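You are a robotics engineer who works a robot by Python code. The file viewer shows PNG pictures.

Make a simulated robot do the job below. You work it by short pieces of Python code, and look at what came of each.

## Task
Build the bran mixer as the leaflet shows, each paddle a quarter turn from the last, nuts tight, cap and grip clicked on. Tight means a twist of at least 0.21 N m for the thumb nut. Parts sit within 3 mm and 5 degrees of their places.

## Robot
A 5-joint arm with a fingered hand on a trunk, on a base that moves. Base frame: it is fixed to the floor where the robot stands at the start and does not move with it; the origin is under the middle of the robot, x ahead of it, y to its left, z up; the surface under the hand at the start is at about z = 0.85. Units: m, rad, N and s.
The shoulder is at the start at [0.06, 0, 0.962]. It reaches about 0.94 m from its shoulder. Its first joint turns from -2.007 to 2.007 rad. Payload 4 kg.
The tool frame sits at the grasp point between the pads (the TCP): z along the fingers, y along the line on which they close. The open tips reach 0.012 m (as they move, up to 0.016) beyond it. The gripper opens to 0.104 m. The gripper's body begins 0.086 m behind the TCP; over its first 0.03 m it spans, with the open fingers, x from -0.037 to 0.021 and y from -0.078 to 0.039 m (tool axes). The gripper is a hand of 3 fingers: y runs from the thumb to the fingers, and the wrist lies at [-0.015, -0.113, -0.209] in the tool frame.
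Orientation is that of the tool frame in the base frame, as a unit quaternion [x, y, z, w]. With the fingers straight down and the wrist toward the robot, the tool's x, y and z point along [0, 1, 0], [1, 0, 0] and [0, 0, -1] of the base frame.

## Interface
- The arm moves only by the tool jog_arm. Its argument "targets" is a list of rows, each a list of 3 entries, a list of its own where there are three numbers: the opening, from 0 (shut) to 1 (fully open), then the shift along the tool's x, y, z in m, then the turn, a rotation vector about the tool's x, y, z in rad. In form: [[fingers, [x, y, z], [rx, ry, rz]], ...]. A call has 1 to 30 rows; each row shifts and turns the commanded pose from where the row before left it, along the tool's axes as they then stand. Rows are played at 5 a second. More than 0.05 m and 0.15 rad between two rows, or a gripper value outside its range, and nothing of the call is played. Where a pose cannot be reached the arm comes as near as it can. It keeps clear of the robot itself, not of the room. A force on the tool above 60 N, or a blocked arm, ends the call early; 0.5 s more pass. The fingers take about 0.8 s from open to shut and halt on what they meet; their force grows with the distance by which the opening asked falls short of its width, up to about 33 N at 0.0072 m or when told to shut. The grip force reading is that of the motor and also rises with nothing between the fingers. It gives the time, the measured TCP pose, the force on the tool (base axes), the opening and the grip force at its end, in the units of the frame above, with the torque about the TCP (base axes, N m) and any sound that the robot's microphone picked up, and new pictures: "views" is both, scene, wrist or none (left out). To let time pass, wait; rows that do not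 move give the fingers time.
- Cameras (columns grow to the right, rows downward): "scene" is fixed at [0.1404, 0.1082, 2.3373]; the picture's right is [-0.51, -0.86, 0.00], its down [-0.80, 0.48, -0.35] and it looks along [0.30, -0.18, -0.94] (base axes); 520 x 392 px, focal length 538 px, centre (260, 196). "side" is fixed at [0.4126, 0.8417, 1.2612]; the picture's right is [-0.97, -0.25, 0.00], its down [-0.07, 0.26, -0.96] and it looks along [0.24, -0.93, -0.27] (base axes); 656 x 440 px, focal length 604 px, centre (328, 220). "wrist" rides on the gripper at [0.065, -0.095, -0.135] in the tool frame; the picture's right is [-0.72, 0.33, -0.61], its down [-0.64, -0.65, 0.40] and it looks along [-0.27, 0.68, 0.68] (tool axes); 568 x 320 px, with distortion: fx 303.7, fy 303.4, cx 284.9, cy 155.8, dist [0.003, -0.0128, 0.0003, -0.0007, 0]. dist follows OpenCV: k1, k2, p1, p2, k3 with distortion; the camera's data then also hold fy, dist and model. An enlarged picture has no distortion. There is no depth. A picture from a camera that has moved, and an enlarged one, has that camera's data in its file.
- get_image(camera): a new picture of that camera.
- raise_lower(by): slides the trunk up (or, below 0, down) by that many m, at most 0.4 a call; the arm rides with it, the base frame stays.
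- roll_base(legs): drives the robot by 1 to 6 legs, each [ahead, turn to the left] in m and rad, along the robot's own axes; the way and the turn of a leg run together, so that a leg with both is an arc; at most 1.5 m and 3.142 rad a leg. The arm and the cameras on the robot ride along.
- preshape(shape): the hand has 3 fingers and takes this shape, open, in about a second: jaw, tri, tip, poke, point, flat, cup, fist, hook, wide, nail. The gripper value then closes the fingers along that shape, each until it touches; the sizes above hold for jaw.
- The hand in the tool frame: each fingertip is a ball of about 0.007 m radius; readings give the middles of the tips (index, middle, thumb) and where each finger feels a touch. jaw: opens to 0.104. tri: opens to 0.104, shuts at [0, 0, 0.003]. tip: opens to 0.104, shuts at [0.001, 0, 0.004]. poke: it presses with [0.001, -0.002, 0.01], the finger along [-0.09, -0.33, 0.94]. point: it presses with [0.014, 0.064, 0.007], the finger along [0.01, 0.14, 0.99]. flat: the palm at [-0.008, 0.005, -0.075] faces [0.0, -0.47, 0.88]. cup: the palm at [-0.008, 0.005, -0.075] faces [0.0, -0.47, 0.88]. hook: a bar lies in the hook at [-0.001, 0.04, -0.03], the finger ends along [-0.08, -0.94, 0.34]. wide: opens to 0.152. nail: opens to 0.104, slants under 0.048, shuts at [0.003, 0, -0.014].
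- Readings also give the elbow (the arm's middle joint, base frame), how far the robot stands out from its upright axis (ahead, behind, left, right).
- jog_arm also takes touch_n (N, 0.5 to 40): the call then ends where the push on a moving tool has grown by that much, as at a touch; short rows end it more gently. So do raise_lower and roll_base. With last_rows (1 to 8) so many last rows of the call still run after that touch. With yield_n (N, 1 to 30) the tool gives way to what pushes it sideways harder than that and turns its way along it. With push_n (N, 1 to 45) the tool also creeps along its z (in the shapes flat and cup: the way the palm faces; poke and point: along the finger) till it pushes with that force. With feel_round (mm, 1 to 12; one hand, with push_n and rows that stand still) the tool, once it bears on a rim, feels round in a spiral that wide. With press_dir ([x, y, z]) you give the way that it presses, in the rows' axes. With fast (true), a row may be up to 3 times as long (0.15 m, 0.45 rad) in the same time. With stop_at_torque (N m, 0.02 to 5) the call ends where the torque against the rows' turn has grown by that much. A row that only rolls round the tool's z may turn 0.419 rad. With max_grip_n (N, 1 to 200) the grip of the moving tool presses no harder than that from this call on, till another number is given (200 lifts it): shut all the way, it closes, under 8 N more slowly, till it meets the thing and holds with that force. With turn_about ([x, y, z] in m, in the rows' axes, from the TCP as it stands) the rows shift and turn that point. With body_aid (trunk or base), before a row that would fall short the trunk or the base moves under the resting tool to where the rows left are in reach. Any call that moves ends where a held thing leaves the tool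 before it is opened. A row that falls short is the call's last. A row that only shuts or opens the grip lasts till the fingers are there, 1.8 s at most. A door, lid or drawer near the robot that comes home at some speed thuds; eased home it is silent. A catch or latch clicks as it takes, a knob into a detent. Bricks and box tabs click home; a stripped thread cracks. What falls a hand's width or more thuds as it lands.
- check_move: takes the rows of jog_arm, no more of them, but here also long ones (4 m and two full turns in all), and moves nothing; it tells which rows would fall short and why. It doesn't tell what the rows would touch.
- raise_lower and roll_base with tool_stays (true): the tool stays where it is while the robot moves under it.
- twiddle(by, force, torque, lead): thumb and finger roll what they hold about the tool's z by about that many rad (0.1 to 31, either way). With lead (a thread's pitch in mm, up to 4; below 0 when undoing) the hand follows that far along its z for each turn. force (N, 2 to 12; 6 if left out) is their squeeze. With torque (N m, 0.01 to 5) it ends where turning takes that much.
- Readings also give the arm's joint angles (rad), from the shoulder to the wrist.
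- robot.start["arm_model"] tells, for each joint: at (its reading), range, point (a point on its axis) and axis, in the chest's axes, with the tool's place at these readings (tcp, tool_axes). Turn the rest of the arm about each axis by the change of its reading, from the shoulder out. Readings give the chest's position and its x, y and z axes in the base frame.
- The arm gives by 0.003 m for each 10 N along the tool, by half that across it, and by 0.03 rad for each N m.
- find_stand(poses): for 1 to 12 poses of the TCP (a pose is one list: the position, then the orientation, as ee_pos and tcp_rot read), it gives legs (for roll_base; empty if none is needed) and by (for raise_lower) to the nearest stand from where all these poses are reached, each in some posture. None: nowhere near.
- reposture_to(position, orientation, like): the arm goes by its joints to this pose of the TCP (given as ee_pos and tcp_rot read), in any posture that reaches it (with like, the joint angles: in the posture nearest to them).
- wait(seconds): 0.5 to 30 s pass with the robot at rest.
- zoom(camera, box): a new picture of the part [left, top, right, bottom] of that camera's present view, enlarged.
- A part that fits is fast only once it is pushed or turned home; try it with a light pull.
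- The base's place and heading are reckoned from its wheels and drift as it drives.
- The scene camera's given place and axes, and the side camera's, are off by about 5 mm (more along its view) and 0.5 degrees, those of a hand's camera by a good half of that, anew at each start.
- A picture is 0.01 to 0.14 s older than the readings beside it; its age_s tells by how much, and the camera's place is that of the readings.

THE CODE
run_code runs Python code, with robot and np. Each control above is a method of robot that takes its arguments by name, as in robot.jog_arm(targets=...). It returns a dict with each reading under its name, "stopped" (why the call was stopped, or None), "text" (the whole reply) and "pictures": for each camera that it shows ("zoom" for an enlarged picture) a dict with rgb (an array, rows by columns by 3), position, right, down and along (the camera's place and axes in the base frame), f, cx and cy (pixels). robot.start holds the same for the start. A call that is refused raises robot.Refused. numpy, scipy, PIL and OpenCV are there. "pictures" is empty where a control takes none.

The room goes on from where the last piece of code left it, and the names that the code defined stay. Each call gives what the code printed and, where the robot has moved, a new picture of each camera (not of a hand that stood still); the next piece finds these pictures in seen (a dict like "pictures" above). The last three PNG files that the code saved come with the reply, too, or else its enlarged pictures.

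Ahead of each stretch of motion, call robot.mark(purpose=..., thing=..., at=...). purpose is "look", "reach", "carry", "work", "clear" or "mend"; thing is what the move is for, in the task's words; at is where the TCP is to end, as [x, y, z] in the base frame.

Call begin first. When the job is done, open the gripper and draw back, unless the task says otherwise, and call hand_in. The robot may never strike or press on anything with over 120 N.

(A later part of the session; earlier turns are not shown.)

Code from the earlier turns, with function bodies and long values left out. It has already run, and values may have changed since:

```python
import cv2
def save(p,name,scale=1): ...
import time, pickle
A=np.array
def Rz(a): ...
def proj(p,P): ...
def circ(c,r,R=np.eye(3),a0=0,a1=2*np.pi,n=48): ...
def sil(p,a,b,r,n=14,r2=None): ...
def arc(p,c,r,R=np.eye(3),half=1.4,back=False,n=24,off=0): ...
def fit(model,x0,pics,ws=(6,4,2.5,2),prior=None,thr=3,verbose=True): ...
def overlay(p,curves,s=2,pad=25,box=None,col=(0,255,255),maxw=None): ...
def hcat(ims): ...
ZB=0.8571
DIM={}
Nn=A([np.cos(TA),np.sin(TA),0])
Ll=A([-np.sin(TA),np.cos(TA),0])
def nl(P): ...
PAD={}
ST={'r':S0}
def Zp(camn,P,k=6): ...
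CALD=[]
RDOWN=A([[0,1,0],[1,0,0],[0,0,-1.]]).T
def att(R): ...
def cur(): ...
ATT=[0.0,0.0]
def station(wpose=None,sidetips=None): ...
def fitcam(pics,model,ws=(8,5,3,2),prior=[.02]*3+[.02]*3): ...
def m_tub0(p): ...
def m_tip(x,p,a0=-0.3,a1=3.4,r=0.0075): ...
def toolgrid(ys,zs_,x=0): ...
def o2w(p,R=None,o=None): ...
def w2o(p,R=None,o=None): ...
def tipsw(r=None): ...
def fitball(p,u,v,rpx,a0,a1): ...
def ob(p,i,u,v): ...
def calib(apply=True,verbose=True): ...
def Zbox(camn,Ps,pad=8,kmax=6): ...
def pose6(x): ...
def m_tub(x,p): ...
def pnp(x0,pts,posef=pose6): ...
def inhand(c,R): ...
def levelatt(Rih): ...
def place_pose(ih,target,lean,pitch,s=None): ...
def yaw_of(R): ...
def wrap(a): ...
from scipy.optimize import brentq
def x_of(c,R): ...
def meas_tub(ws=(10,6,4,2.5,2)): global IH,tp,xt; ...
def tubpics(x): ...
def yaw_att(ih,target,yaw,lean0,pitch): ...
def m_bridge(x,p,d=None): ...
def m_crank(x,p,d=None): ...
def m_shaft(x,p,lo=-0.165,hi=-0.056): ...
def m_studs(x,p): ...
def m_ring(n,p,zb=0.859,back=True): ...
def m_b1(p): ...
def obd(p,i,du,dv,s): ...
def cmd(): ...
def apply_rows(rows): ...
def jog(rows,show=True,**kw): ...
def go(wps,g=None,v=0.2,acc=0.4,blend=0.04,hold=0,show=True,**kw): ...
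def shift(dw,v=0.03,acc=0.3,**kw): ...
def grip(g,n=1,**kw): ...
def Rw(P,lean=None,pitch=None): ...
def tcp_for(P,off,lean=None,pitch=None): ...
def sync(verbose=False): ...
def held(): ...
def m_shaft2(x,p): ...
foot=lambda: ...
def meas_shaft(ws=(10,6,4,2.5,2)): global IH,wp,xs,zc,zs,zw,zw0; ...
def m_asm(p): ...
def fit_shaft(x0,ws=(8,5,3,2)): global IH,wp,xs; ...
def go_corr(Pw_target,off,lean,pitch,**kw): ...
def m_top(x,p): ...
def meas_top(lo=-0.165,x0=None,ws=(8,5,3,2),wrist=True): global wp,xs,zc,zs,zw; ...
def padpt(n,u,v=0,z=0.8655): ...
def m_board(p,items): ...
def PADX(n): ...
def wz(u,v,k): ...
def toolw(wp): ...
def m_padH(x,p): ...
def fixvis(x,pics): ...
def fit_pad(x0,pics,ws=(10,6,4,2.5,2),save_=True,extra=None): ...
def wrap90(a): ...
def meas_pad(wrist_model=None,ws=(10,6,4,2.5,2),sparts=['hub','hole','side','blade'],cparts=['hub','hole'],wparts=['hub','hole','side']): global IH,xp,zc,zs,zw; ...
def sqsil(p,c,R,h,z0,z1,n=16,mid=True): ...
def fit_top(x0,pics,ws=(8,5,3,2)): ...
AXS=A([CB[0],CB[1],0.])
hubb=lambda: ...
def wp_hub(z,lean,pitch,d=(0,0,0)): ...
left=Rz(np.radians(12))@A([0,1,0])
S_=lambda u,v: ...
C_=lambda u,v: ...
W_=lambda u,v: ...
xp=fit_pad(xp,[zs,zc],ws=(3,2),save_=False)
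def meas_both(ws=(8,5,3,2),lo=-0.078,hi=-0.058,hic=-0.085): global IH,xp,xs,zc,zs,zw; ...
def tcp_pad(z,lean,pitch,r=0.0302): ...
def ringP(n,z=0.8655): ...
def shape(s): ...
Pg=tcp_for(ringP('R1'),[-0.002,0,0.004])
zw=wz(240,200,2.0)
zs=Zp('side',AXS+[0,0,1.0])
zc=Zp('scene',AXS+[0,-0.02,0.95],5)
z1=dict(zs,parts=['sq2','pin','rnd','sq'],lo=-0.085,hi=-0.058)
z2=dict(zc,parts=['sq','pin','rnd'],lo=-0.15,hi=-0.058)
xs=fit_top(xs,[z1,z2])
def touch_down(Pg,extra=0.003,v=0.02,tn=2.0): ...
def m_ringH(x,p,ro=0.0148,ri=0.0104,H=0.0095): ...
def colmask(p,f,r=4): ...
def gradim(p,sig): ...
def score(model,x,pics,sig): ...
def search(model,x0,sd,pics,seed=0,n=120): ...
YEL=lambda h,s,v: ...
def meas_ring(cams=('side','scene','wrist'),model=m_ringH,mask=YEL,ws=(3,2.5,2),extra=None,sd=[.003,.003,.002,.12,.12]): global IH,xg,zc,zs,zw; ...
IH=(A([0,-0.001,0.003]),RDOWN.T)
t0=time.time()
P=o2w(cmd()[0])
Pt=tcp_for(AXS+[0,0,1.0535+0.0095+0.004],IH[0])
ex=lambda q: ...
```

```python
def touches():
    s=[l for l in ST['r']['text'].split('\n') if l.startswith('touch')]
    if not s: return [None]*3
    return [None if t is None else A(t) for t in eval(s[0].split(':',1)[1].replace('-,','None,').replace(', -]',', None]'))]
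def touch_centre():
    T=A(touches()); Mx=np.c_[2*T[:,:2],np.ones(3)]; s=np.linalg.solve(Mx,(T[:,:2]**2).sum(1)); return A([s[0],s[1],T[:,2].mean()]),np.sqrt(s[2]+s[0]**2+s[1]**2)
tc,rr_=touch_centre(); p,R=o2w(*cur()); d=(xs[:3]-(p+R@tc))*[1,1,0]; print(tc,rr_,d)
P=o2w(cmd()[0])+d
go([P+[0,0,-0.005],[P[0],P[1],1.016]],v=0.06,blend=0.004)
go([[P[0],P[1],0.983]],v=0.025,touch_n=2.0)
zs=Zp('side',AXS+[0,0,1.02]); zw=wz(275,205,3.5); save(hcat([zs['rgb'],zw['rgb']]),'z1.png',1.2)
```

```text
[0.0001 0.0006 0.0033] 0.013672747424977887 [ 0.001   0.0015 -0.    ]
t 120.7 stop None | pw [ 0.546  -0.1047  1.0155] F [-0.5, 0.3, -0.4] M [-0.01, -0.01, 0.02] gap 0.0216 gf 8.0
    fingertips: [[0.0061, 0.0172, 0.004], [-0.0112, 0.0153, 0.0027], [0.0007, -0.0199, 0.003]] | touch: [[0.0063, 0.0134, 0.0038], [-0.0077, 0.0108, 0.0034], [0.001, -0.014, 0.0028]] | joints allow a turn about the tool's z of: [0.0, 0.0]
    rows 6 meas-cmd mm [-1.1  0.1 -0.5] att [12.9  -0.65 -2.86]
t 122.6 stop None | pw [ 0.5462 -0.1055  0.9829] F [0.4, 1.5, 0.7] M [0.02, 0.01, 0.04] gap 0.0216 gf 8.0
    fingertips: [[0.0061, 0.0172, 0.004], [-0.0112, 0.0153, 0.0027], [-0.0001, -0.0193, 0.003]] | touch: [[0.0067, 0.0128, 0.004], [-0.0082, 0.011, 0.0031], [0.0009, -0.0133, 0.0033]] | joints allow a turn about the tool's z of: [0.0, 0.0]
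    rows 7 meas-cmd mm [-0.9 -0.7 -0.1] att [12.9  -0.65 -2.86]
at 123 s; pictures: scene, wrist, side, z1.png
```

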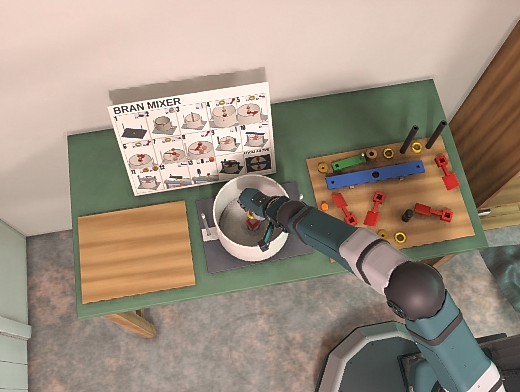

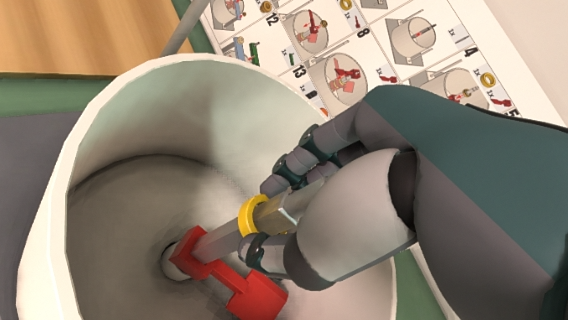

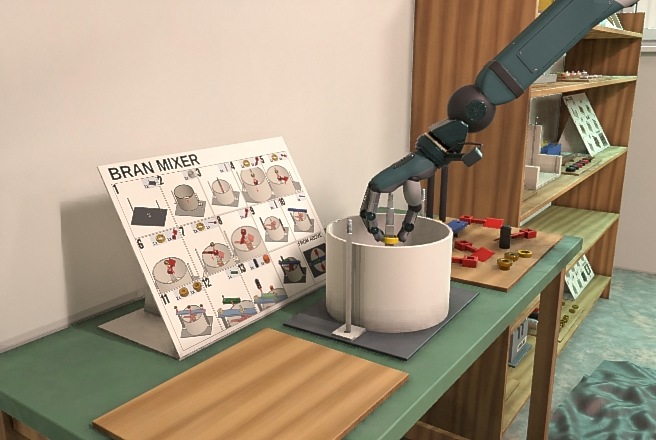

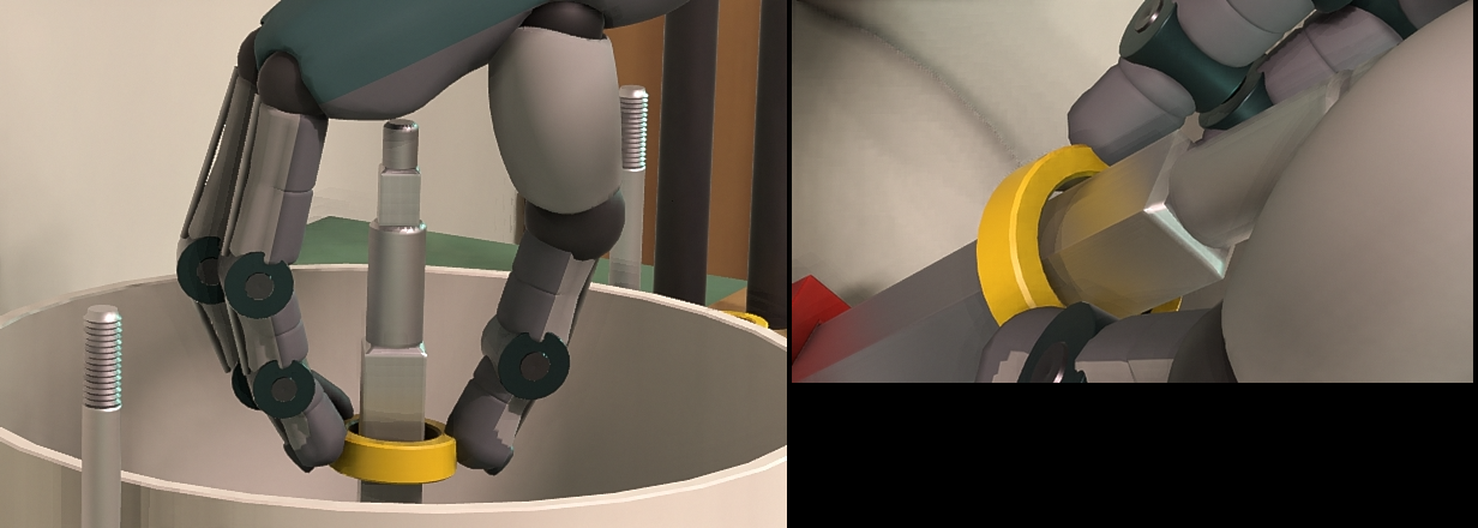

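```python
robot.mark(purpose='clear',thing='ring 1',at=[float(AXS[0]),float(AXS[1]),1.08])
grip(0.42,1)
Pc=padpt('P1',0.0203,-0.0110,0.8695)
robot.mark(purpose='reach',thing='paddle 2',at=[float(a) for a in padpt('P1',0,0,0.872)])
l2=np.radians(13); P=o2w(cmd()[0]); e=att(cmd()[1]); ATT[:]=[l2,0]
Pg=tcp_for(Pc,[0.006,0.0205,0.004]); print(Pg,np.degrees(att(Rw(Pg))),np.degrees(PAD['P1'][2]))
go([dict(p=P+[0,0,0.125],lean=e[1],pitch=e[2]),dict(p=[0.44,-0.30,1.09],lean=l2*0.7),Pg+[0,0,0.10],Pg+[0,0,0.022]],v=0.2,blend=0.05,hold=1)
print((Rz(-PAD['P1'][2])@(tipsw()-padpt('P1',0,0,ZB)).T).T)
zc=Zp('scene',AXS+[0,-0.02,0.95],5); zw=wz(240,200,2.0)
save(hcat([overlay(zw,m_board(zw,['P1']),box='all',s=1.4),overlay(zc,m_top(xs,z2),box='all',s=1.2)]),'z1.png')
```

```text
t 123.8 stop None | pw [ 0.5462 -0.1055  0.983 ] F [0.1, -0.4, 1.0] M [-0.02, 0.01, 0.01] gap 0.0435 gf 0.0
    mean force: [-0.1, -0.2, -0.08] | fingertips: [[0.0062, 0.0291, 0.0039], [-0.0115, 0.0297, 0.0047], [0.0, -0.0301, 0.0028]] | joints allow a turn about the tool's z of: [0.0, 0.0]
    rows 1 meas-cmd mm [-0.9 -0.7 -0. ] att [12.9  -0.65 -2.86]
[ 0.4128 -0.3581  0.872 ] [-30.998  13.      0.   ] -5.108968521277289
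t 127.4 stop None | pw [ 0.413  -0.3592  0.8939] F [-0.3, 0.9, 0.2] M [0.02, 0.0, 0.0] gap 0.0435 gf 0.1
    fingertips: [[0.0062, 0.0291, 0.0039], [-0.0115, 0.0297, 0.0047], [0.0, -0.0301, 0.0028]] | joints allow a turn about the tool's z of: [0.0, 0.0]
    rows 17 meas-cmd mm [ 0.3 -1.1 -0.1] att [-30.76  13.1   -0.19]
[[ 0.0286 -0.0156  0.0345]
 [ 0.0217 -0.0313  0.0297]
 [-0.0276  0.0045  0.034 ]]
at 127 s; pictures: scene, wrist, side, z1.png
```

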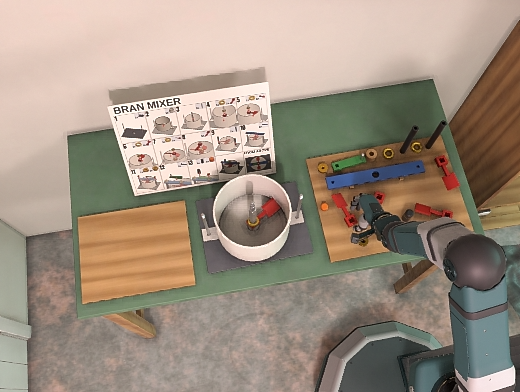

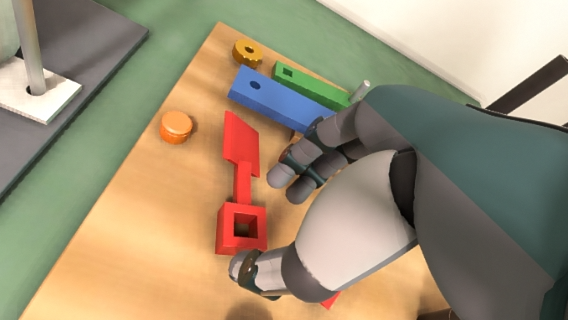

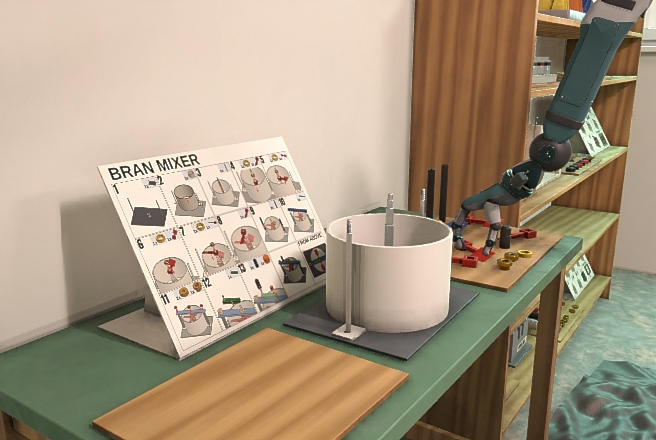

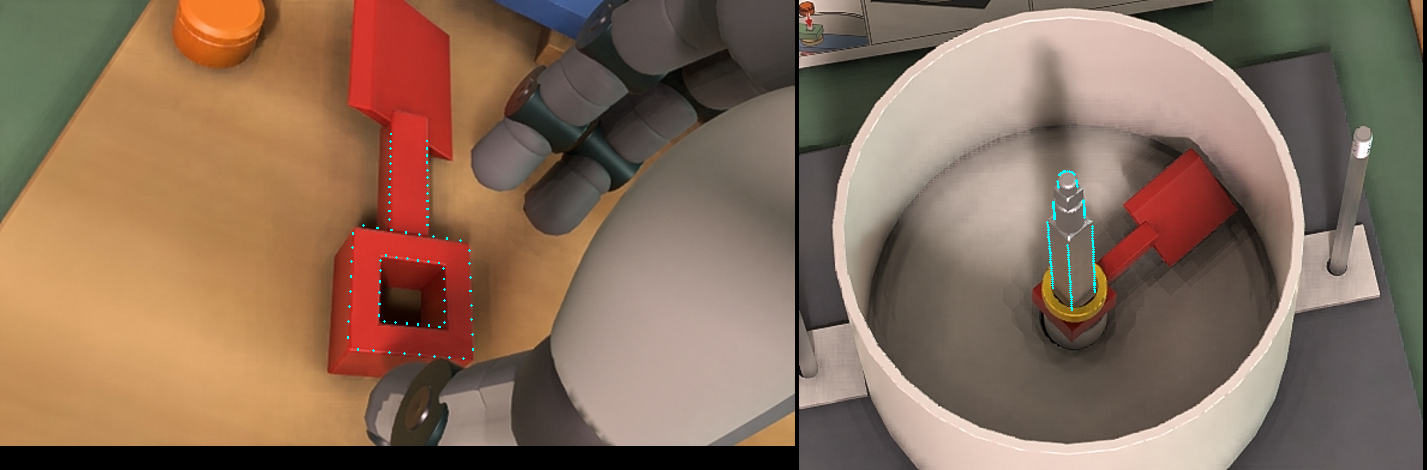

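```python
touch_down(Pg,extra=0.001)
grip(0,4,max_grip_n=12)
robot.mark(purpose='carry',thing='paddle 2',at=[float(AXS[0]),float(AXS[1]),0.985])
IH=inhand(A([*PAD['P1'][:2],0.8736]),Rz(PAD['P1'][2]))
shift([0,0,0.035],v=0.05,hold=1)
RED=lambda h,s,v:((h<7)|(h>170))&(s>130)
def meas_padS(parts={'side':['hub','side','blade'],'scene':['hub','hole','neck','blade'],'wrist':['hub','hole','side','neck','blade']},sd=[.0025,.0025,.002,.07,.07,.1],extra=None):
    global xp,IH,zs,zc,zw
    x0=x_of(*held()); c,R=pose6(x0); pics=[]
    if 'side' in parts: zs=Zp('side',c+R[:,0]*0.025-[0,0,.015]); pics.append(zs)
    if 'scene' in parts: zc=Zp('scene',c+R[:,0]*0.03); pics.append(zc)
    if 'wrist' in parts: zw=Zbox('wrist',A([c+[0,0,.01],c-[0,0,.04],c+R[:,0]*0.05]),35); zw['wk']=1.5; pics.append(zw)
    for q in pics: q['parts']=parts[q['cam']]; colmask(q,RED,int(3*q.get('wk',1)))
    fixvis(x0,pics); x1=search(m_padH,x0,sd,pics,n=100); xp=fit_pad(x1,pics,(3,2.5,2),extra=extra); IH=inhand(*pose6(xp))
    print('hub',xp[:3],np.degrees(xp[3:]).round(1),'pred',np.degrees(x0[3:]).round(1),'in hand',IH[0],'level',np.degrees(levelatt(IH[1])).round(1))
meas_padS()
```

```text
t 129.5 stop stopped in row 6: the force on the tool changed by as much as was asked; the commanded pose now lies on the row's line, as far along as the tool got | pw [ 0.4125 -0.3577  0.8717] F [0.3, -0.9, 3.4] M [-0.07, -0.04, 0.01] gap 0.0438 gf 0.0
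    fingertips: [[0.0062, 0.0291, 0.0039], [-0.0115, 0.0297, 0.0047], [0.0, -0.0301, 0.0028]] | touch: [-, [-0.0155, 0.0274, 0.0117], -] | joints allow a turn about the tool's z of: [0.0, 0.0] | stopped in row 6: the force on the tool changed by as much as was asked; the commanded pose now lies on the row's line, as far along as the tool got
    rows 6 meas-cmd mm [ 0.9 -0.6  0.5] att [-30.74  13.14  -0.35]
t 131.4 stop None | pw [ 0.4129 -0.358   0.872 ] F [1.8, -0.6, 3.2] M [-0.06, 0.02, 0.02] gap 0.0182 gf 5.6
    mean force: [0.91, -0.58, 3.0] | fingertips: [[0.006, 0.0211, 0.0042], [-0.0105, 0.0079, 0.004], [-0.0001, -0.0223, 0.0034]] | touch: [-, [-0.0141, 0.0037, 0.0116], -] | joints allow a turn about the tool's z of: [0.0, 0.0]
    rows 4 meas-cmd mm [ 1.3 -0.9  0.8] att [-30.74  12.99  -0.39]
t 132.8 stop None | pw [ 0.4112 -0.3584  0.9063] F [-0.2, 0.6, 0.8] M [-0.01, 0.0, -0.02] gap 0.0159 gf 8.2
    fingertips: [[0.0061, 0.0202, 0.0035], [-0.0109, 0.0041, 0.0029], [0.0002, -0.0189, 0.0027]] | touch: [[0.0046, 0.0167, 0.0038], [-0.0062, 0.0003, 0.0059], [0.0021, -0.0143, 0.0022]] | joints allow a turn about the tool's z of: [0.0, 0.0]
    rows 6 meas-cmd mm [-0.4 -1.3  0.1] att [-30.75  13.05  -0.29]
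fit n ['61/105', '114/116', '136/157'] med 0.41 inl 0.79
hub [ 0.4138 -0.3476  0.909 ] [ 0.9  1.1 -9.3] pred [ 0.1  0.1 -5.1] in hand [ 0.0109 -0.0033 -0.0002] level [12.6 -1.7]
at 133 s; pictures: scene, wrist, side, z1.png
```

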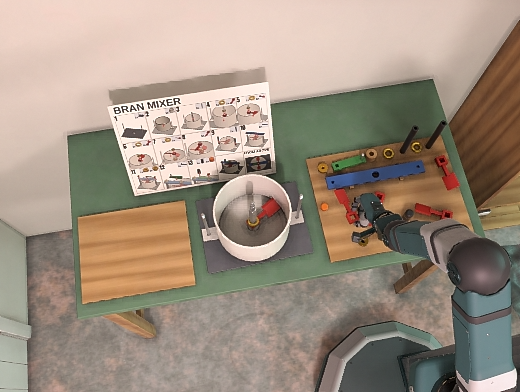

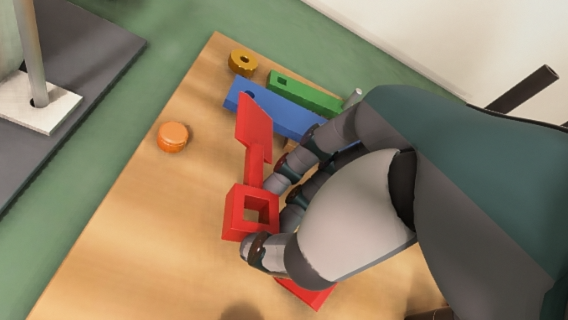

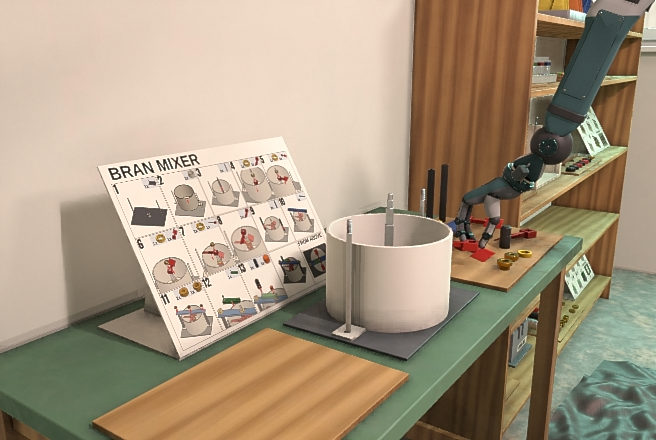

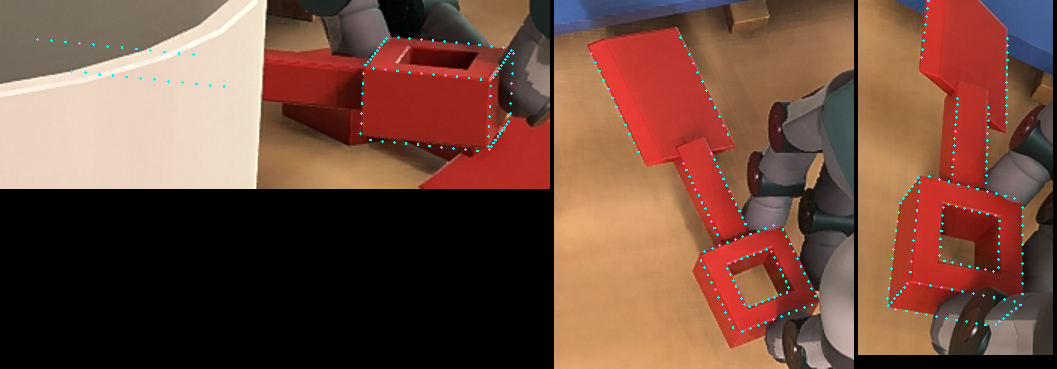

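```python
def aim_pad(z,target_yaw,maxtilt=6):
    la=levelatt(IH[1]); tg=AXS+[0,0,z]; f=lambda l:wrap(yaw_of(place_pose(IH,tg,l,la[1])[1])-target_yaw)
    m=np.radians(maxtilt); l=brentq(f,la[0]-m,la[0]+m) if f(la[0]-m)*f(la[0]+m)<0 else (la[0]-m if abs(f(la[0]-m))<abs(f(la[0]+m)) else la[0]+m)
    print('level mismatch',np.degrees(f(la[0])).round(1),'tilt',np.degrees(l-la[0]).round(1),'left',np.degrees(f(l)).round(1)); return l,la[1]
Y2=xs[5]-np.pi/2
ATT[:]=aim_pad(1.02,Y2); P=o2w(cmd()[0]); e=att(cmd()[1]); w=wp_hub(1.058,*ATT)
go([dict(p=P+[0,0,0.19],lean=e[1],pitch=e[2]),w['p']+[0,0,0.03],w],v=0.18,acc=0.3,blend=0.06,hold=1)
ex=lambda q:m_top(xs,dict(q,parts=['rnd','pin']))
def off_pad(zref=1.002):
    c,R=pose6(xp); b=c-R[:,2]*0.0165; d=(b-xs[:3]); print('bottom-shaft top mm',(d*1000).round(1),'mismatch',np.degrees(wrap90(xp[5]-xs[5])).round(1)); return d*[1,1,0]
meas_padS(extra=ex,sd=[.002,.002,.0015,.04,.04,.05]); d=off_pad()
```

```text
level mismatch 6.7 tilt 5.8 left 0.0
t 136.6 stop None | pw [ 0.5459 -0.1181  1.071 ] F [0.1, 0.0, 0.1] M [0.01, 0.03, 0.0] gap 0.0154 gf 5.9
    fingertips: [[0.0061, 0.0202, 0.0035], [-0.0109, 0.0041, 0.0029], [0.0002, -0.0189, 0.0027]] | touch: [[0.0054, 0.0163, 0.004], -, [0.0023, -0.0141, 0.002]] | joints allow a turn about the tool's z of: [0.0, 0.0]
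    rows 17 meas-cmd mm [-1.3 -0.8  0.1] att [-12.11  18.4   -1.42]
fit n ['90/95', '88/116', '125/157'] med 0.54 inl 0.67
hub [ 0.5463 -0.1054  1.0747] [ 5.  -1.9  8.6] pred [ 5.5 -1.9  9.1] in hand [ 0.013  -0.0022  0.0004] level [13.  -1.4]
bottom-shaft top mm [0.  0.5 4.8] mismatch -0.6
at 137 s; pictures: scene, wrist, side, z1.png
```

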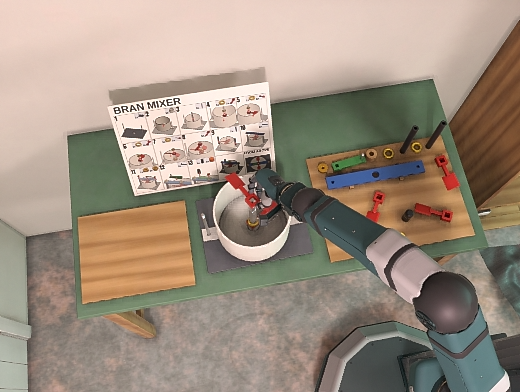

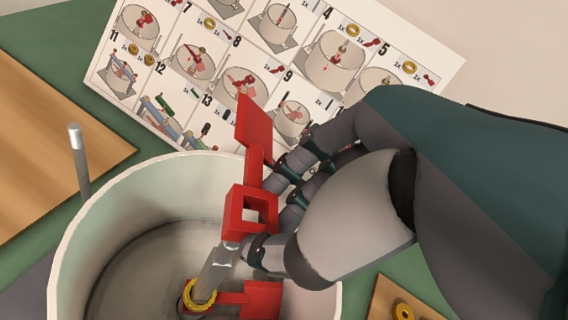

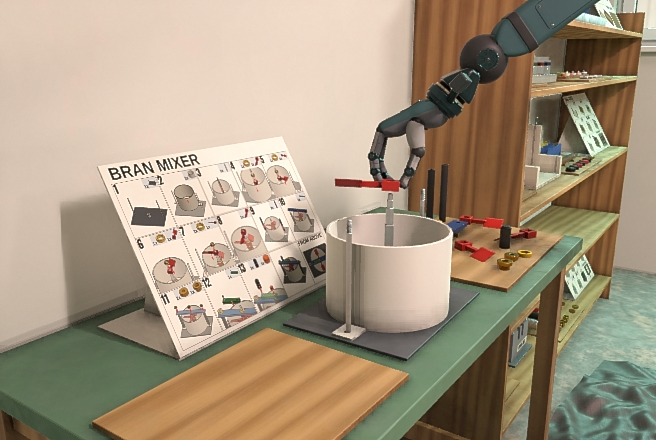

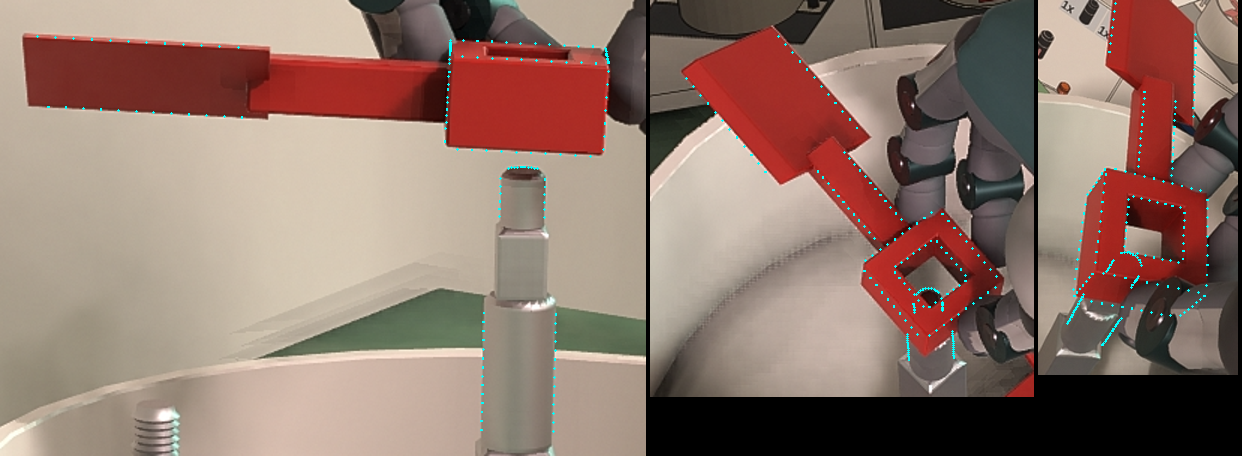

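```python
la=levelatt(IH[1]); e0=(cur()[0]-cmd()[0])*[1,1,0]; la0=la[0]+np.radians(4.2); dd=-e0
go([wp_hub(1.045,la0,la[1],dd),wp_hub(1.007,la0,la[1],dd)],v=0.04,blend=0.004)
la1=la[0]+np.radians(1.5)
go([wp_hub(0.996,la0,la[1],dd),wp_hub(0.980,la1,la[1],dd)],v=0.015,blend=0.002,touch_n=2.5); ATT[:]=[la1,la[1]]
meas_padS(extra=ex,sd=[.002,.002,.003,.06,.06,.05]); d=off_pad()
```

```text
t 138.3 stop None | pw [ 0.5464 -0.119   1.02  ] F [0.8, 0.6, -0.8] M [0.02, 0.0, 0.01] gap 0.016 gf 8.5
    fingertips: [[0.0061, 0.0202, 0.0035], [-0.0105, 0.0028, 0.0018], [0.0, -0.0182, 0.0032]] | touch: [[0.0061, 0.0153, 0.0036], [-0.0047, 0.0015, 0.0051], [0.0018, -0.0128, 0.0022]] | joints allow a turn about the tool's z of: [0.0, 0.0]
    rows 7 meas-cmd mm [-1.  -0.9 -0. ] att [-10.81  17.33  -1.81]
t 140.9 stop None | pw [ 0.5482 -0.1179  0.993 ] F [0.1, -0.4, -0.3] M [-0.01, 0.03, 0.0] gap 0.0145 gf 8.1
    fingertips: [[0.0061, 0.0202, 0.0035], [-0.0109, 0.0024, 0.0025], [-0.0002, -0.0189, 0.0037]] | touch: [[0.0057, 0.0156, 0.0045], [-0.0046, 0.0015, 0.004], [0.0024, -0.0143, 0.0045]] | joints allow a turn about the tool's z of: [0.0, 0.0]
    rows 11 meas-cmd mm [-0.1 -0.5 -0.6] att [-7.7  14.41 -1.15]
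fit n ['75/95', '93/116', '100/157'] med 0.53 inl 0.69
hub [ 0.5469 -0.1074  0.9962] [ 2.6 -1.  12.4] pred [ 1.4 -0.3 13.1] in hand [ 0.0107 -0.0027 -0.0006] level [11.6 -1.1]
bottom-shaft top mm [  0.3  -2.2 -73.7] mismatch 3.2
at 141 s; pictures: scene, wrist, side, z1.png
```

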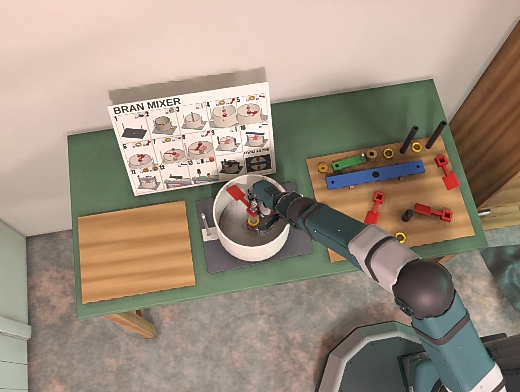

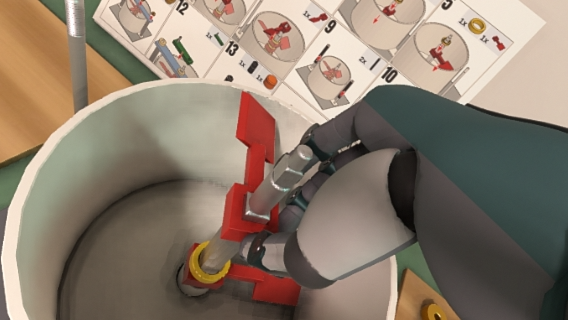

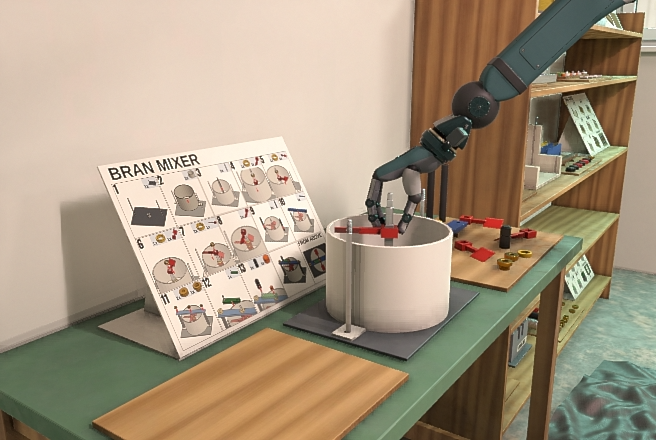

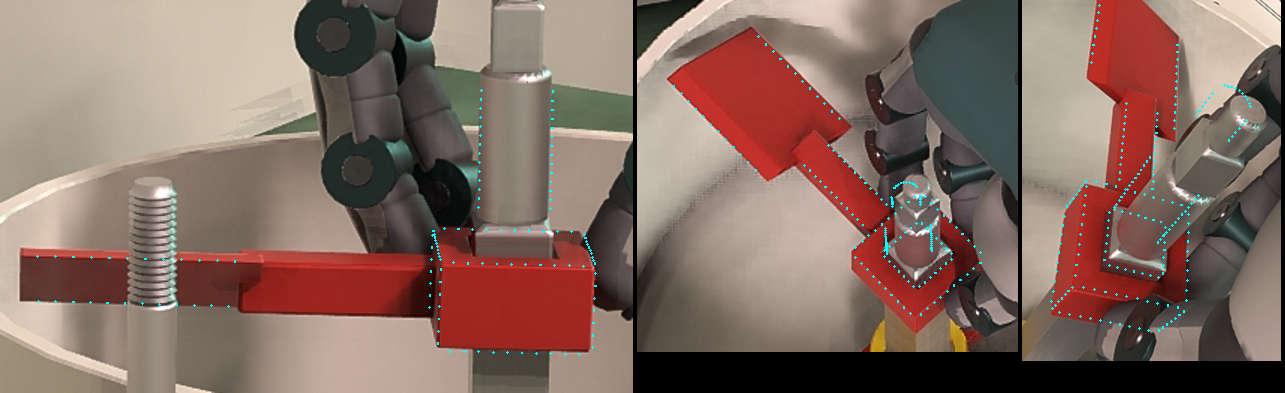

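```python
P=o2w(cmd()[0])+left*0.0012
go([P+[0,0,-0.01],P+[0,0,-0.076]],v=0.025,blend=0.004,touch_n=2.5)
zc=Zp('scene',AXS+[0.01,-0.02,0.92],5); zw=wz(250,200,2.5); save(hcat([zc['rgb'],zw['rgb']]),'z1.png',1.2)
```

```text
t 144.8 stop stopped in row 16: the force on the tool changed by as much as was asked; the commanded pose now lies on the row's line, as far along as the tool got | pw [ 0.5476 -0.1175  0.9202] F [-1.3, -0.1, 1.7] M [0.01, 0.05, -0.03] gap 0.015 gf 9.9
    fingertips: [[0.0061, 0.0202, 0.0035], [-0.011, 0.0034, 0.0019], [-0.0002, -0.0189, 0.0037]] | touch: [[0.0047, 0.0162, 0.0031], [-0.0052, -0.0006, 0.0052], [0.0003, -0.0129, 0.0037]] | joints allow a turn about the tool's z of: [0.0, 0.0] | stopped in row 16: the force on the tool changed by as much as was asked; the commanded pose now lies on the row's line, as far along as the tool got
    rows 16 meas-cmd mm [-0.3 -1.1 -0.2] att [-7.71 14.48 -1.07]
at 145 s; pictures: scene, wrist, side, z1.png
```

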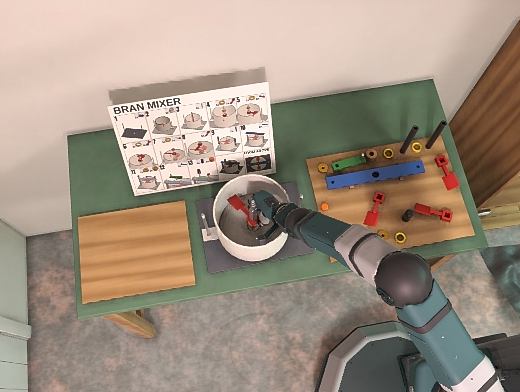

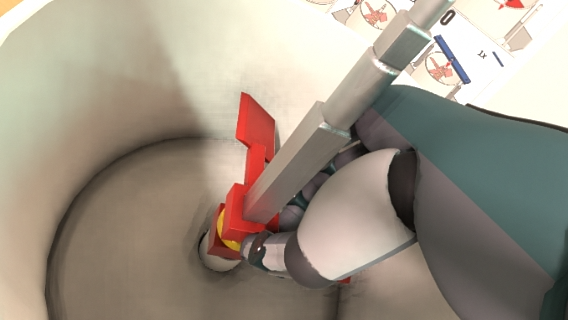

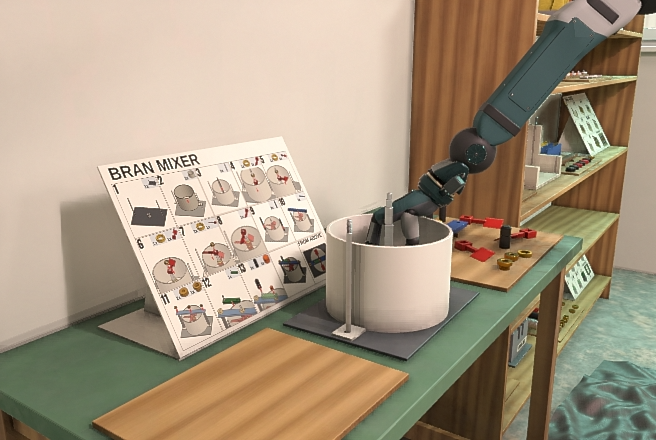

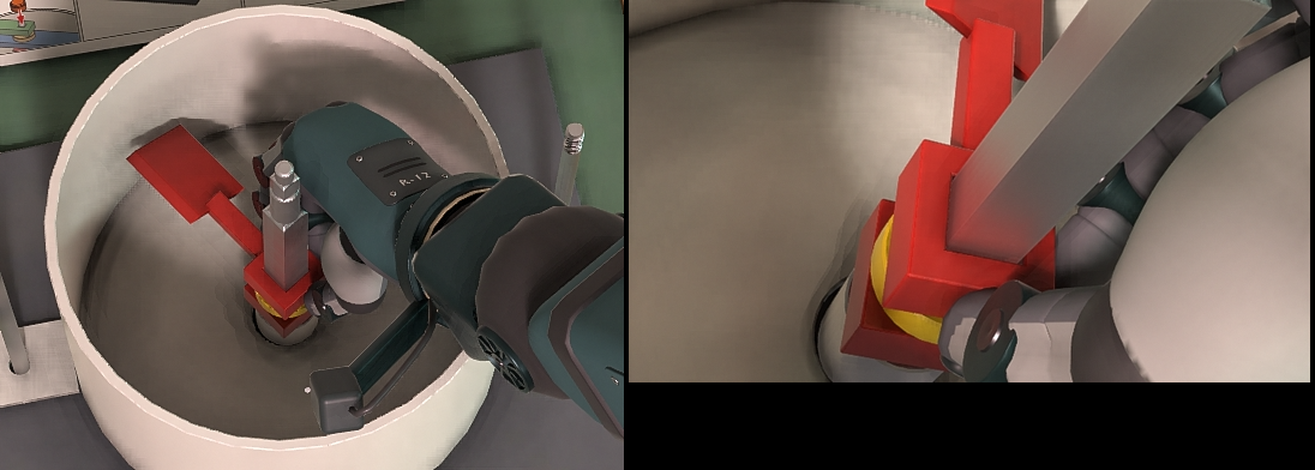

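```python
robot.mark(purpose='clear',thing='paddle 2',at=[0.547,-0.12,1.08])
grip(0.37,1)
R2=ringP('R2',0.8666); robot.mark(purpose='reach',thing='ring 2',at=[float(a) for a in R2])
P=o2w(cmd()[0]); e=att(cmd()[1]); ATT[:]=[0,0]
Pd=tcp_for(R2+[0,0,0.0068],[-0.0025,0.026,0.004])
go([dict(p=P+[0,0,0.19]-left*0.002,lean=e[1],pitch=e[2]),dict(p=[0.38,-0.31,1.09]),Pd+[0,0,0.10],Pd+[0,0,0.012]],v=0.22,blend=0.05,hold=1)
zc=Zp('scene',AXS+[0,-0.02,0.95],5); zs=Zp('side',AXS+[0,0,1.0])
def meas_free(yaw0=None,lo=-0.11):
    global xs,zs,zc,z1,z2
    zs=Zp('side',AXS+[0,0,1.0]); zc=Zp('scene',AXS+[0,-0.0,0.95],5); z1=dict(zs,parts=['sq2','pin','rnd','sq'],lo=max(-0.085,lo),hi=-0.056); z2=dict(zc,parts=['sq','pin','rnd'],lo=lo,hi=-0.056)
    x0=xs.copy(); x0[:2]=AXS[:2]; x0[3:5]=0
    if yaw0 is not None: x0[5]=yaw0
    xs=fit_top(x0,[z1,z2],ws=(12,8,5,3,2)); print('shaft',xs[:3],np.degrees(xs[3:]).round(1))
    return overlay(zc,m_top(xs,z2),box='all',s=1.2)
zw=wz(280,180,2.0)
save(hcat([overlay(zw,m_board(zw,['R2','n2']),box='all',s=1.4),meas_free()]),'z1.png')
```

```text
t 146.1 stop None | pw [ 0.5478 -0.1176  0.9198] F [-0.2, -0.1, -0.1] M [0.0, 0.0, -0.03] gap 0.0383 gf 0.0
    mean force: [0.14, 0.14, 0.25] | fingertips: [[0.0065, 0.0268, 0.0041], [-0.0103, 0.0264, 0.0045], [-0.0005, -0.0281, 0.0029]] | joints allow a turn about the tool's z of: [0.0, 0.0]
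    rows 1 meas-cmd mm [-0.1 -1.2 -0.6] att [-7.69 14.49 -1.23]
t 150.5 stop None | pw [ 0.28   -0.4281  0.8898] F [0.3, 0.1, -0.8] M [0.02, -0.01, 0.03] gap 0.0387 gf 0.0
    fingertips: [[0.0065, 0.0268, 0.0041], [-0.0103, 0.0264, 0.0045], [-0.0005, -0.0281, 0.0029]] | joints allow a turn about the tool's z of: [0.0, 0.0]
    rows 20 meas-cmd mm [-0.4 -0.6  0.4] att [-26.66   0.12   0.2 ]
fit n ['165/170', '134/140'] med 0.39 inl 0.79
shaft [ 0.5469 -0.1046  1.0524] [ 0.4 -0.  99.4]
at 150 s; pictures: scene, wrist, side, z1.png
```

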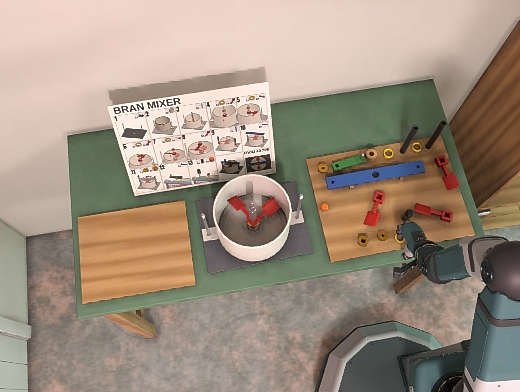

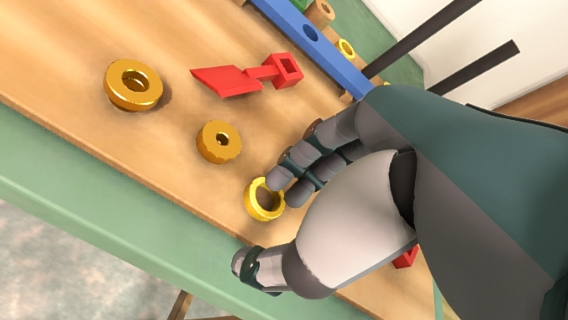

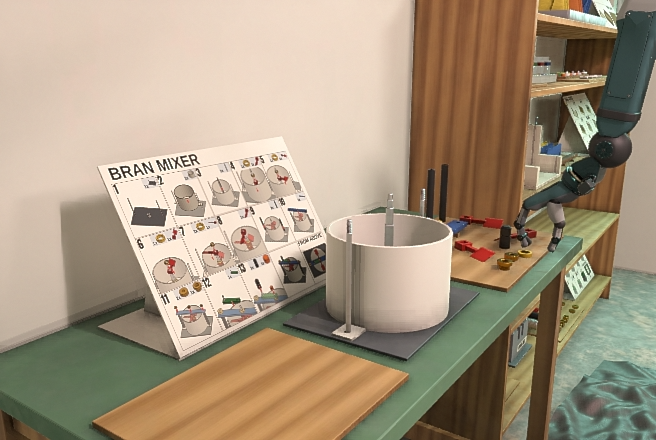

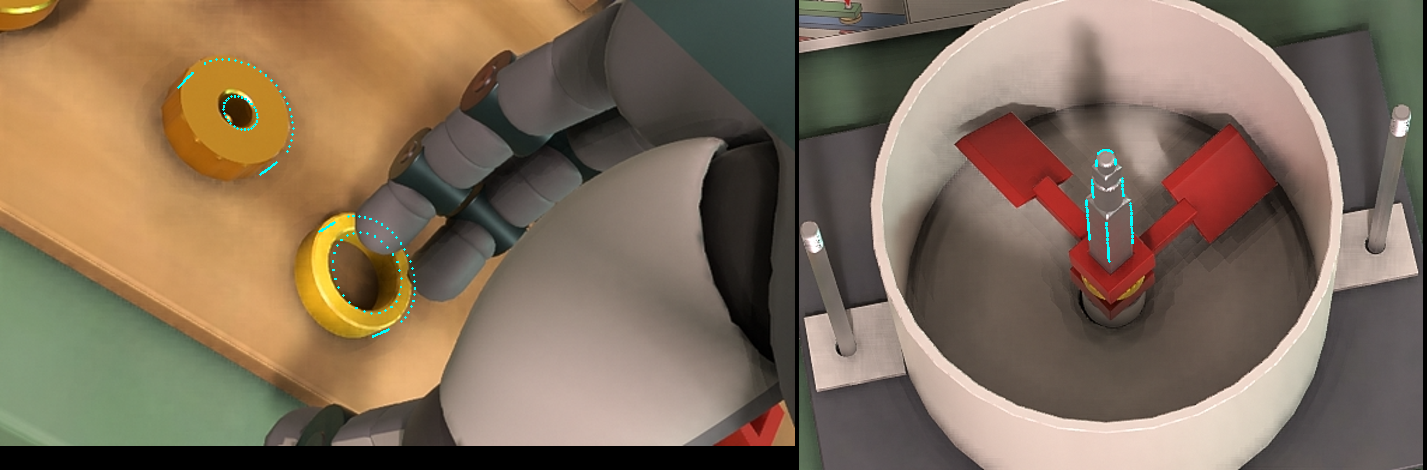

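```python
zw0=wz(230,120,1.3); zw1=wz(400,70,1.8); it=['R2','n2','bush','P2','bridge','sl1','sl2']
wp=fitcam([zw,zw0,zw1],lambda p:m_board(p,it),ws=(7,4,2.5,2))
CALD.append(dict(seg=2,r=ST['r'],wpose=wp,tips=[])); calib(verbose=4)
dl=(toolw(wp)[0]-o2w(cur()[0]))*[1,1,0]; print(dl)
Pd=tcp_for(R2+[0,0,0.0068],[-0.002,0.0265,0.004])-dl
robot.mark(purpose='work',thing='ring 2',at=[float(a) for a in Pd+Ll*0.015-Nn*0.008])
go([Pd+[0,0,0.005],Pd-[0,0,0.004]],v=0.015,blend=0.003,touch_n=2.0)
dv=Ll*0.015-Nn*0.008
shift(dv,v=0.025)
zs=Zp('side',R2); zw=wz(280,180,2.0); save(hcat([zs['rgb'],zw['rgb']]),'z1.png',1.2)
```

```text
cam fit [ 0.0007 -0.0013  0.0004 -0.0003 -0.0019 -0.0003] med 0.15 inl 0.93 941 sd [0.0008 0.001  0.0007 0.0002 0.0002 0.0002]
he [-0.0002  0.004  -0.0051  0.0012 -0.0007  0.0014] sc 1.0036394172087646 {0: array([ 0.002 , -0.0025, -0.0021, -0.0023]), 1: array([ 0.0023, -0.0008, -0.0021,  0.005 ]), 2: array([ 0.0024,  0.0007, -0.0021,  0.0008])}
   [array([-0.5, -1.7,  0. ,  0.2, -1.2,  1.2]), ('side', 0, array([0.1, 0.3])), ('side', 1, array([-0.6, -1.2])), ('side', 2, array([-0.6, -0.2])), ('scene', 0, array([0.2, 0. ])), ('wrist', 0, array([-0.9,  0.3])), ('wrist', 1, array([-0.9, -0.7])), ('wrist', 2, array([1.1, 0.2]))]
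   [array([-0.1, -1.3, -0.9,  0.1, -0.3,  0. ])]
   [array([-1. ,  0.6, -1.4,  0.1,  0.3, -0.5])]
   [array([-0.5,  0.9, -0.4,  0.1,  1.1,  0.1])]
[-0.     -0.0009 -0.    ]
t 152.2 stop stopped in row 6: the force on the tool changed by as much as was asked; the commanded pose now lies on the row's line, as far along as the tool got | pw [ 0.2811 -0.4262  0.8781] F [0.8, -0.4, 0.2] M [0.0, -0.05, 0.0] gap 0.0387 gf 0.0
    fingertips: [[0.0065, 0.0268, 0.0041], [-0.0103, 0.0264, 0.0045], [-0.0005, -0.0281, 0.0029]] | touch: [[0.0104, 0.0281, 0.0129], -, -] | joints allow a turn about the tool's z of: [0.0, 0.0] | stopped in row 6: the force on the tool changed by as much as was asked; the commanded pose now lies on the row's line, as far along as the tool got
    rows 6 meas-cmd mm [1.1 1.  0.1] att [-26.66   0.16   0.04]
t 153.4 stop None | pw [ 0.2781 -0.411   0.8777] F [0.5, 0.6, 0.2] M [0.0, -0.04, 0.02] gap 0.0384 gf 0.0
    fingertips: [[0.0065, 0.0268, 0.0041], [-0.0103, 0.0264, 0.0045], [-0.0005, -0.0281, 0.0029]] | joints allow a turn about the tool's z of: [0.0, 0.0]
    rows 4 meas-cmd mm [ 0.6 -0.6 -0.3] att [-24.5   0.    0. ]
at 153 s; pictures: scene, wrist, side, z1.png
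```

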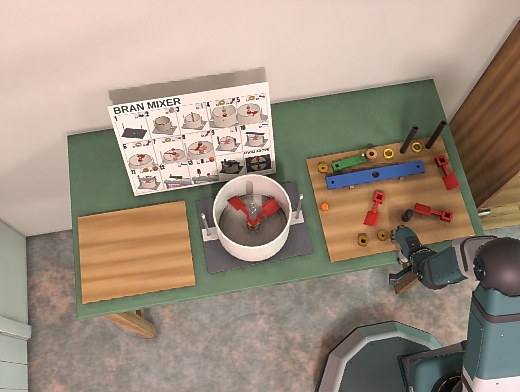

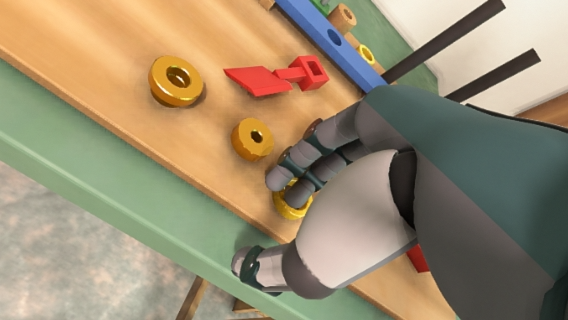

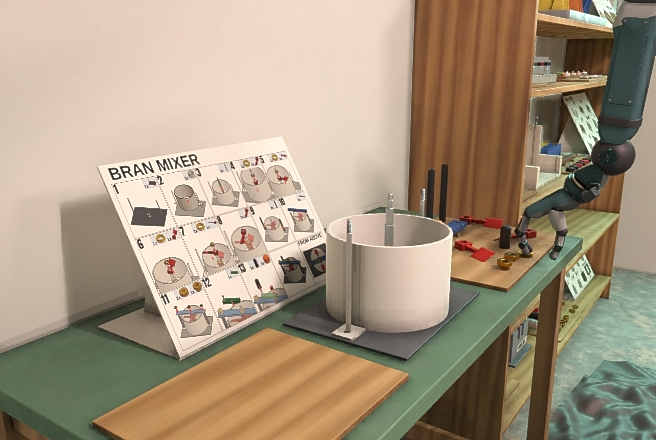

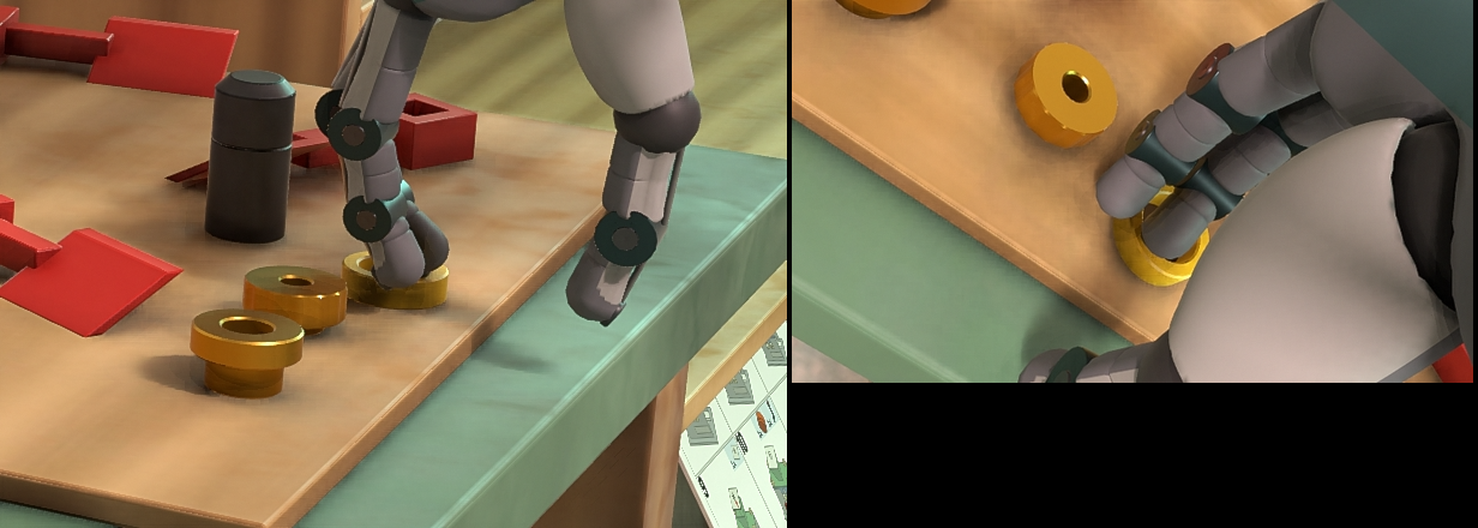

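```python
def find_ring(n,cams=('side','wrist'),sd=0.003):
    global zs,zc,zw
    c=A([*DIM[n][:2],0.8666]); pics=[]
    if 'side' in cams: zs=Zp('side',c); pics.append(zs)
    if 'scene' in cams: zc=Zp('scene',c); pics.append(zc)
    if 'wrist' in cams: zw=Zbox('wrist',A([c+[0,0,.01],c-[0,0,.02]]),35); zw['wk']=1.6; pics.append(zw)
    for q in pics: colmask(q,YEL,int(3*q.get('wk',1)))
    m=lambda x,p:m_ringH([x[0],x[1],0.8666,0,0],p)
    x=search(m,c[:2],[sd,sd],pics,n=50); x=fit(m,x,pics,ws=(3,2)); print(n,x,'moved',((x-c[:2])*1000).round(1)); DIM[n][:2]=x
    save(hcat([overlay(q,m(x,q),s=1.5,pad=60) for q in pics]),'z1.png'); return x
x=find_ring('R2'); print('middle tip - ring',tipsw()[1]-[*x,0.8666])
```

```text
fit n ['41/124', '58/124'] med 0.89 inl 0.56
R2 [ 0.3023 -0.4396] moved [-0.3  1.8]
middle tip - ring [-0.0043  0.0083  0.0066]
at 153 s; pictures: z1.png
```

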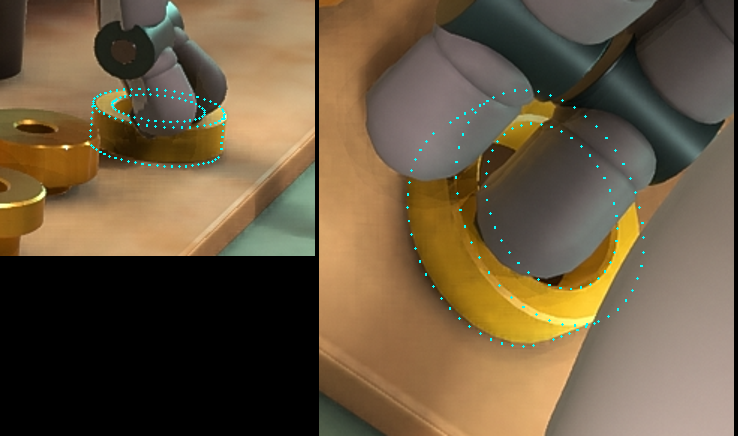

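```python
robot.mark(purpose='mend',thing='ring 2',at=[0.275,-0.41,0.875])
d=(A([*x,0])-Nn*0.003+Ll*0.0035)-tipsw()[1]; d[2]=0; P=o2w(cmd()[0])
go([P+d,P+d+[0,0,-0.004]],v=0.012,blend=0.002,touch_n=2.0)
shift(-Nn*0.0115+Ll*0.009,v=0.025)
DIM['R2'][:2]+=(-Nn*0.009+Ll*0.007)[:2]; x=find_ring('R2'); print(nl([*x,0]))
```

```text
t 154.8 stop stopped in row 4: the force on the tool changed by as much as was asked; the commanded pose now lies on the row's line, as far along as the tool got | pw [ 0.2799 -0.4143  0.877 ] F [-1.8, -0.6, 1.7] M [-0.03, -0.08, 0.01] gap 0.0378 gf 0.1
    fingertips: [[0.0065, 0.0268, 0.0041], [-0.0103, 0.0264, 0.0045], [-0.0005, -0.0281, 0.0029]] | touch: [-, [-0.0071, 0.0241, 0.0119], -] | joints allow a turn about the tool's z of: [0.0, 0.0] | stopped in row 4: the force on the tool changed by as much as was asked; the commanded pose now lies on the row's line, as far along as the tool got
    rows 4 meas-cmd mm [-0.3  0.4 -0. ] att [-24.65  -0.06  -0.1 ]
t 156.1 stop None | pw [ 0.2711 -0.4029  0.8776] F [-0.3, -0.7, 3.7] M [-0.08, 0.0, -0.02] gap 0.0385 gf 0.1
    fingertips: [[0.0065, 0.0268, 0.0041], [-0.0112, 0.027, 0.0041], [-0.0005, -0.0281, 0.0029]] | touch: [-, [-0.0126, 0.0269, 0.0122], -] | joints allow a turn about the tool's z of: [0.0, 0.0]
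    rows 4 meas-cmd mm [-1.3 -0.7  0.6] att [-23.76   0.16   0.03]
fit n ['25/124', '58/124'] med 0.6 inl 0.63
R2 [ 0.2989 -0.433 ] moved [ 2.8 -3. ]
[ 0.4279 -0.3062]
at 156 s; pictures: scene, wrist, side, z1.png
```

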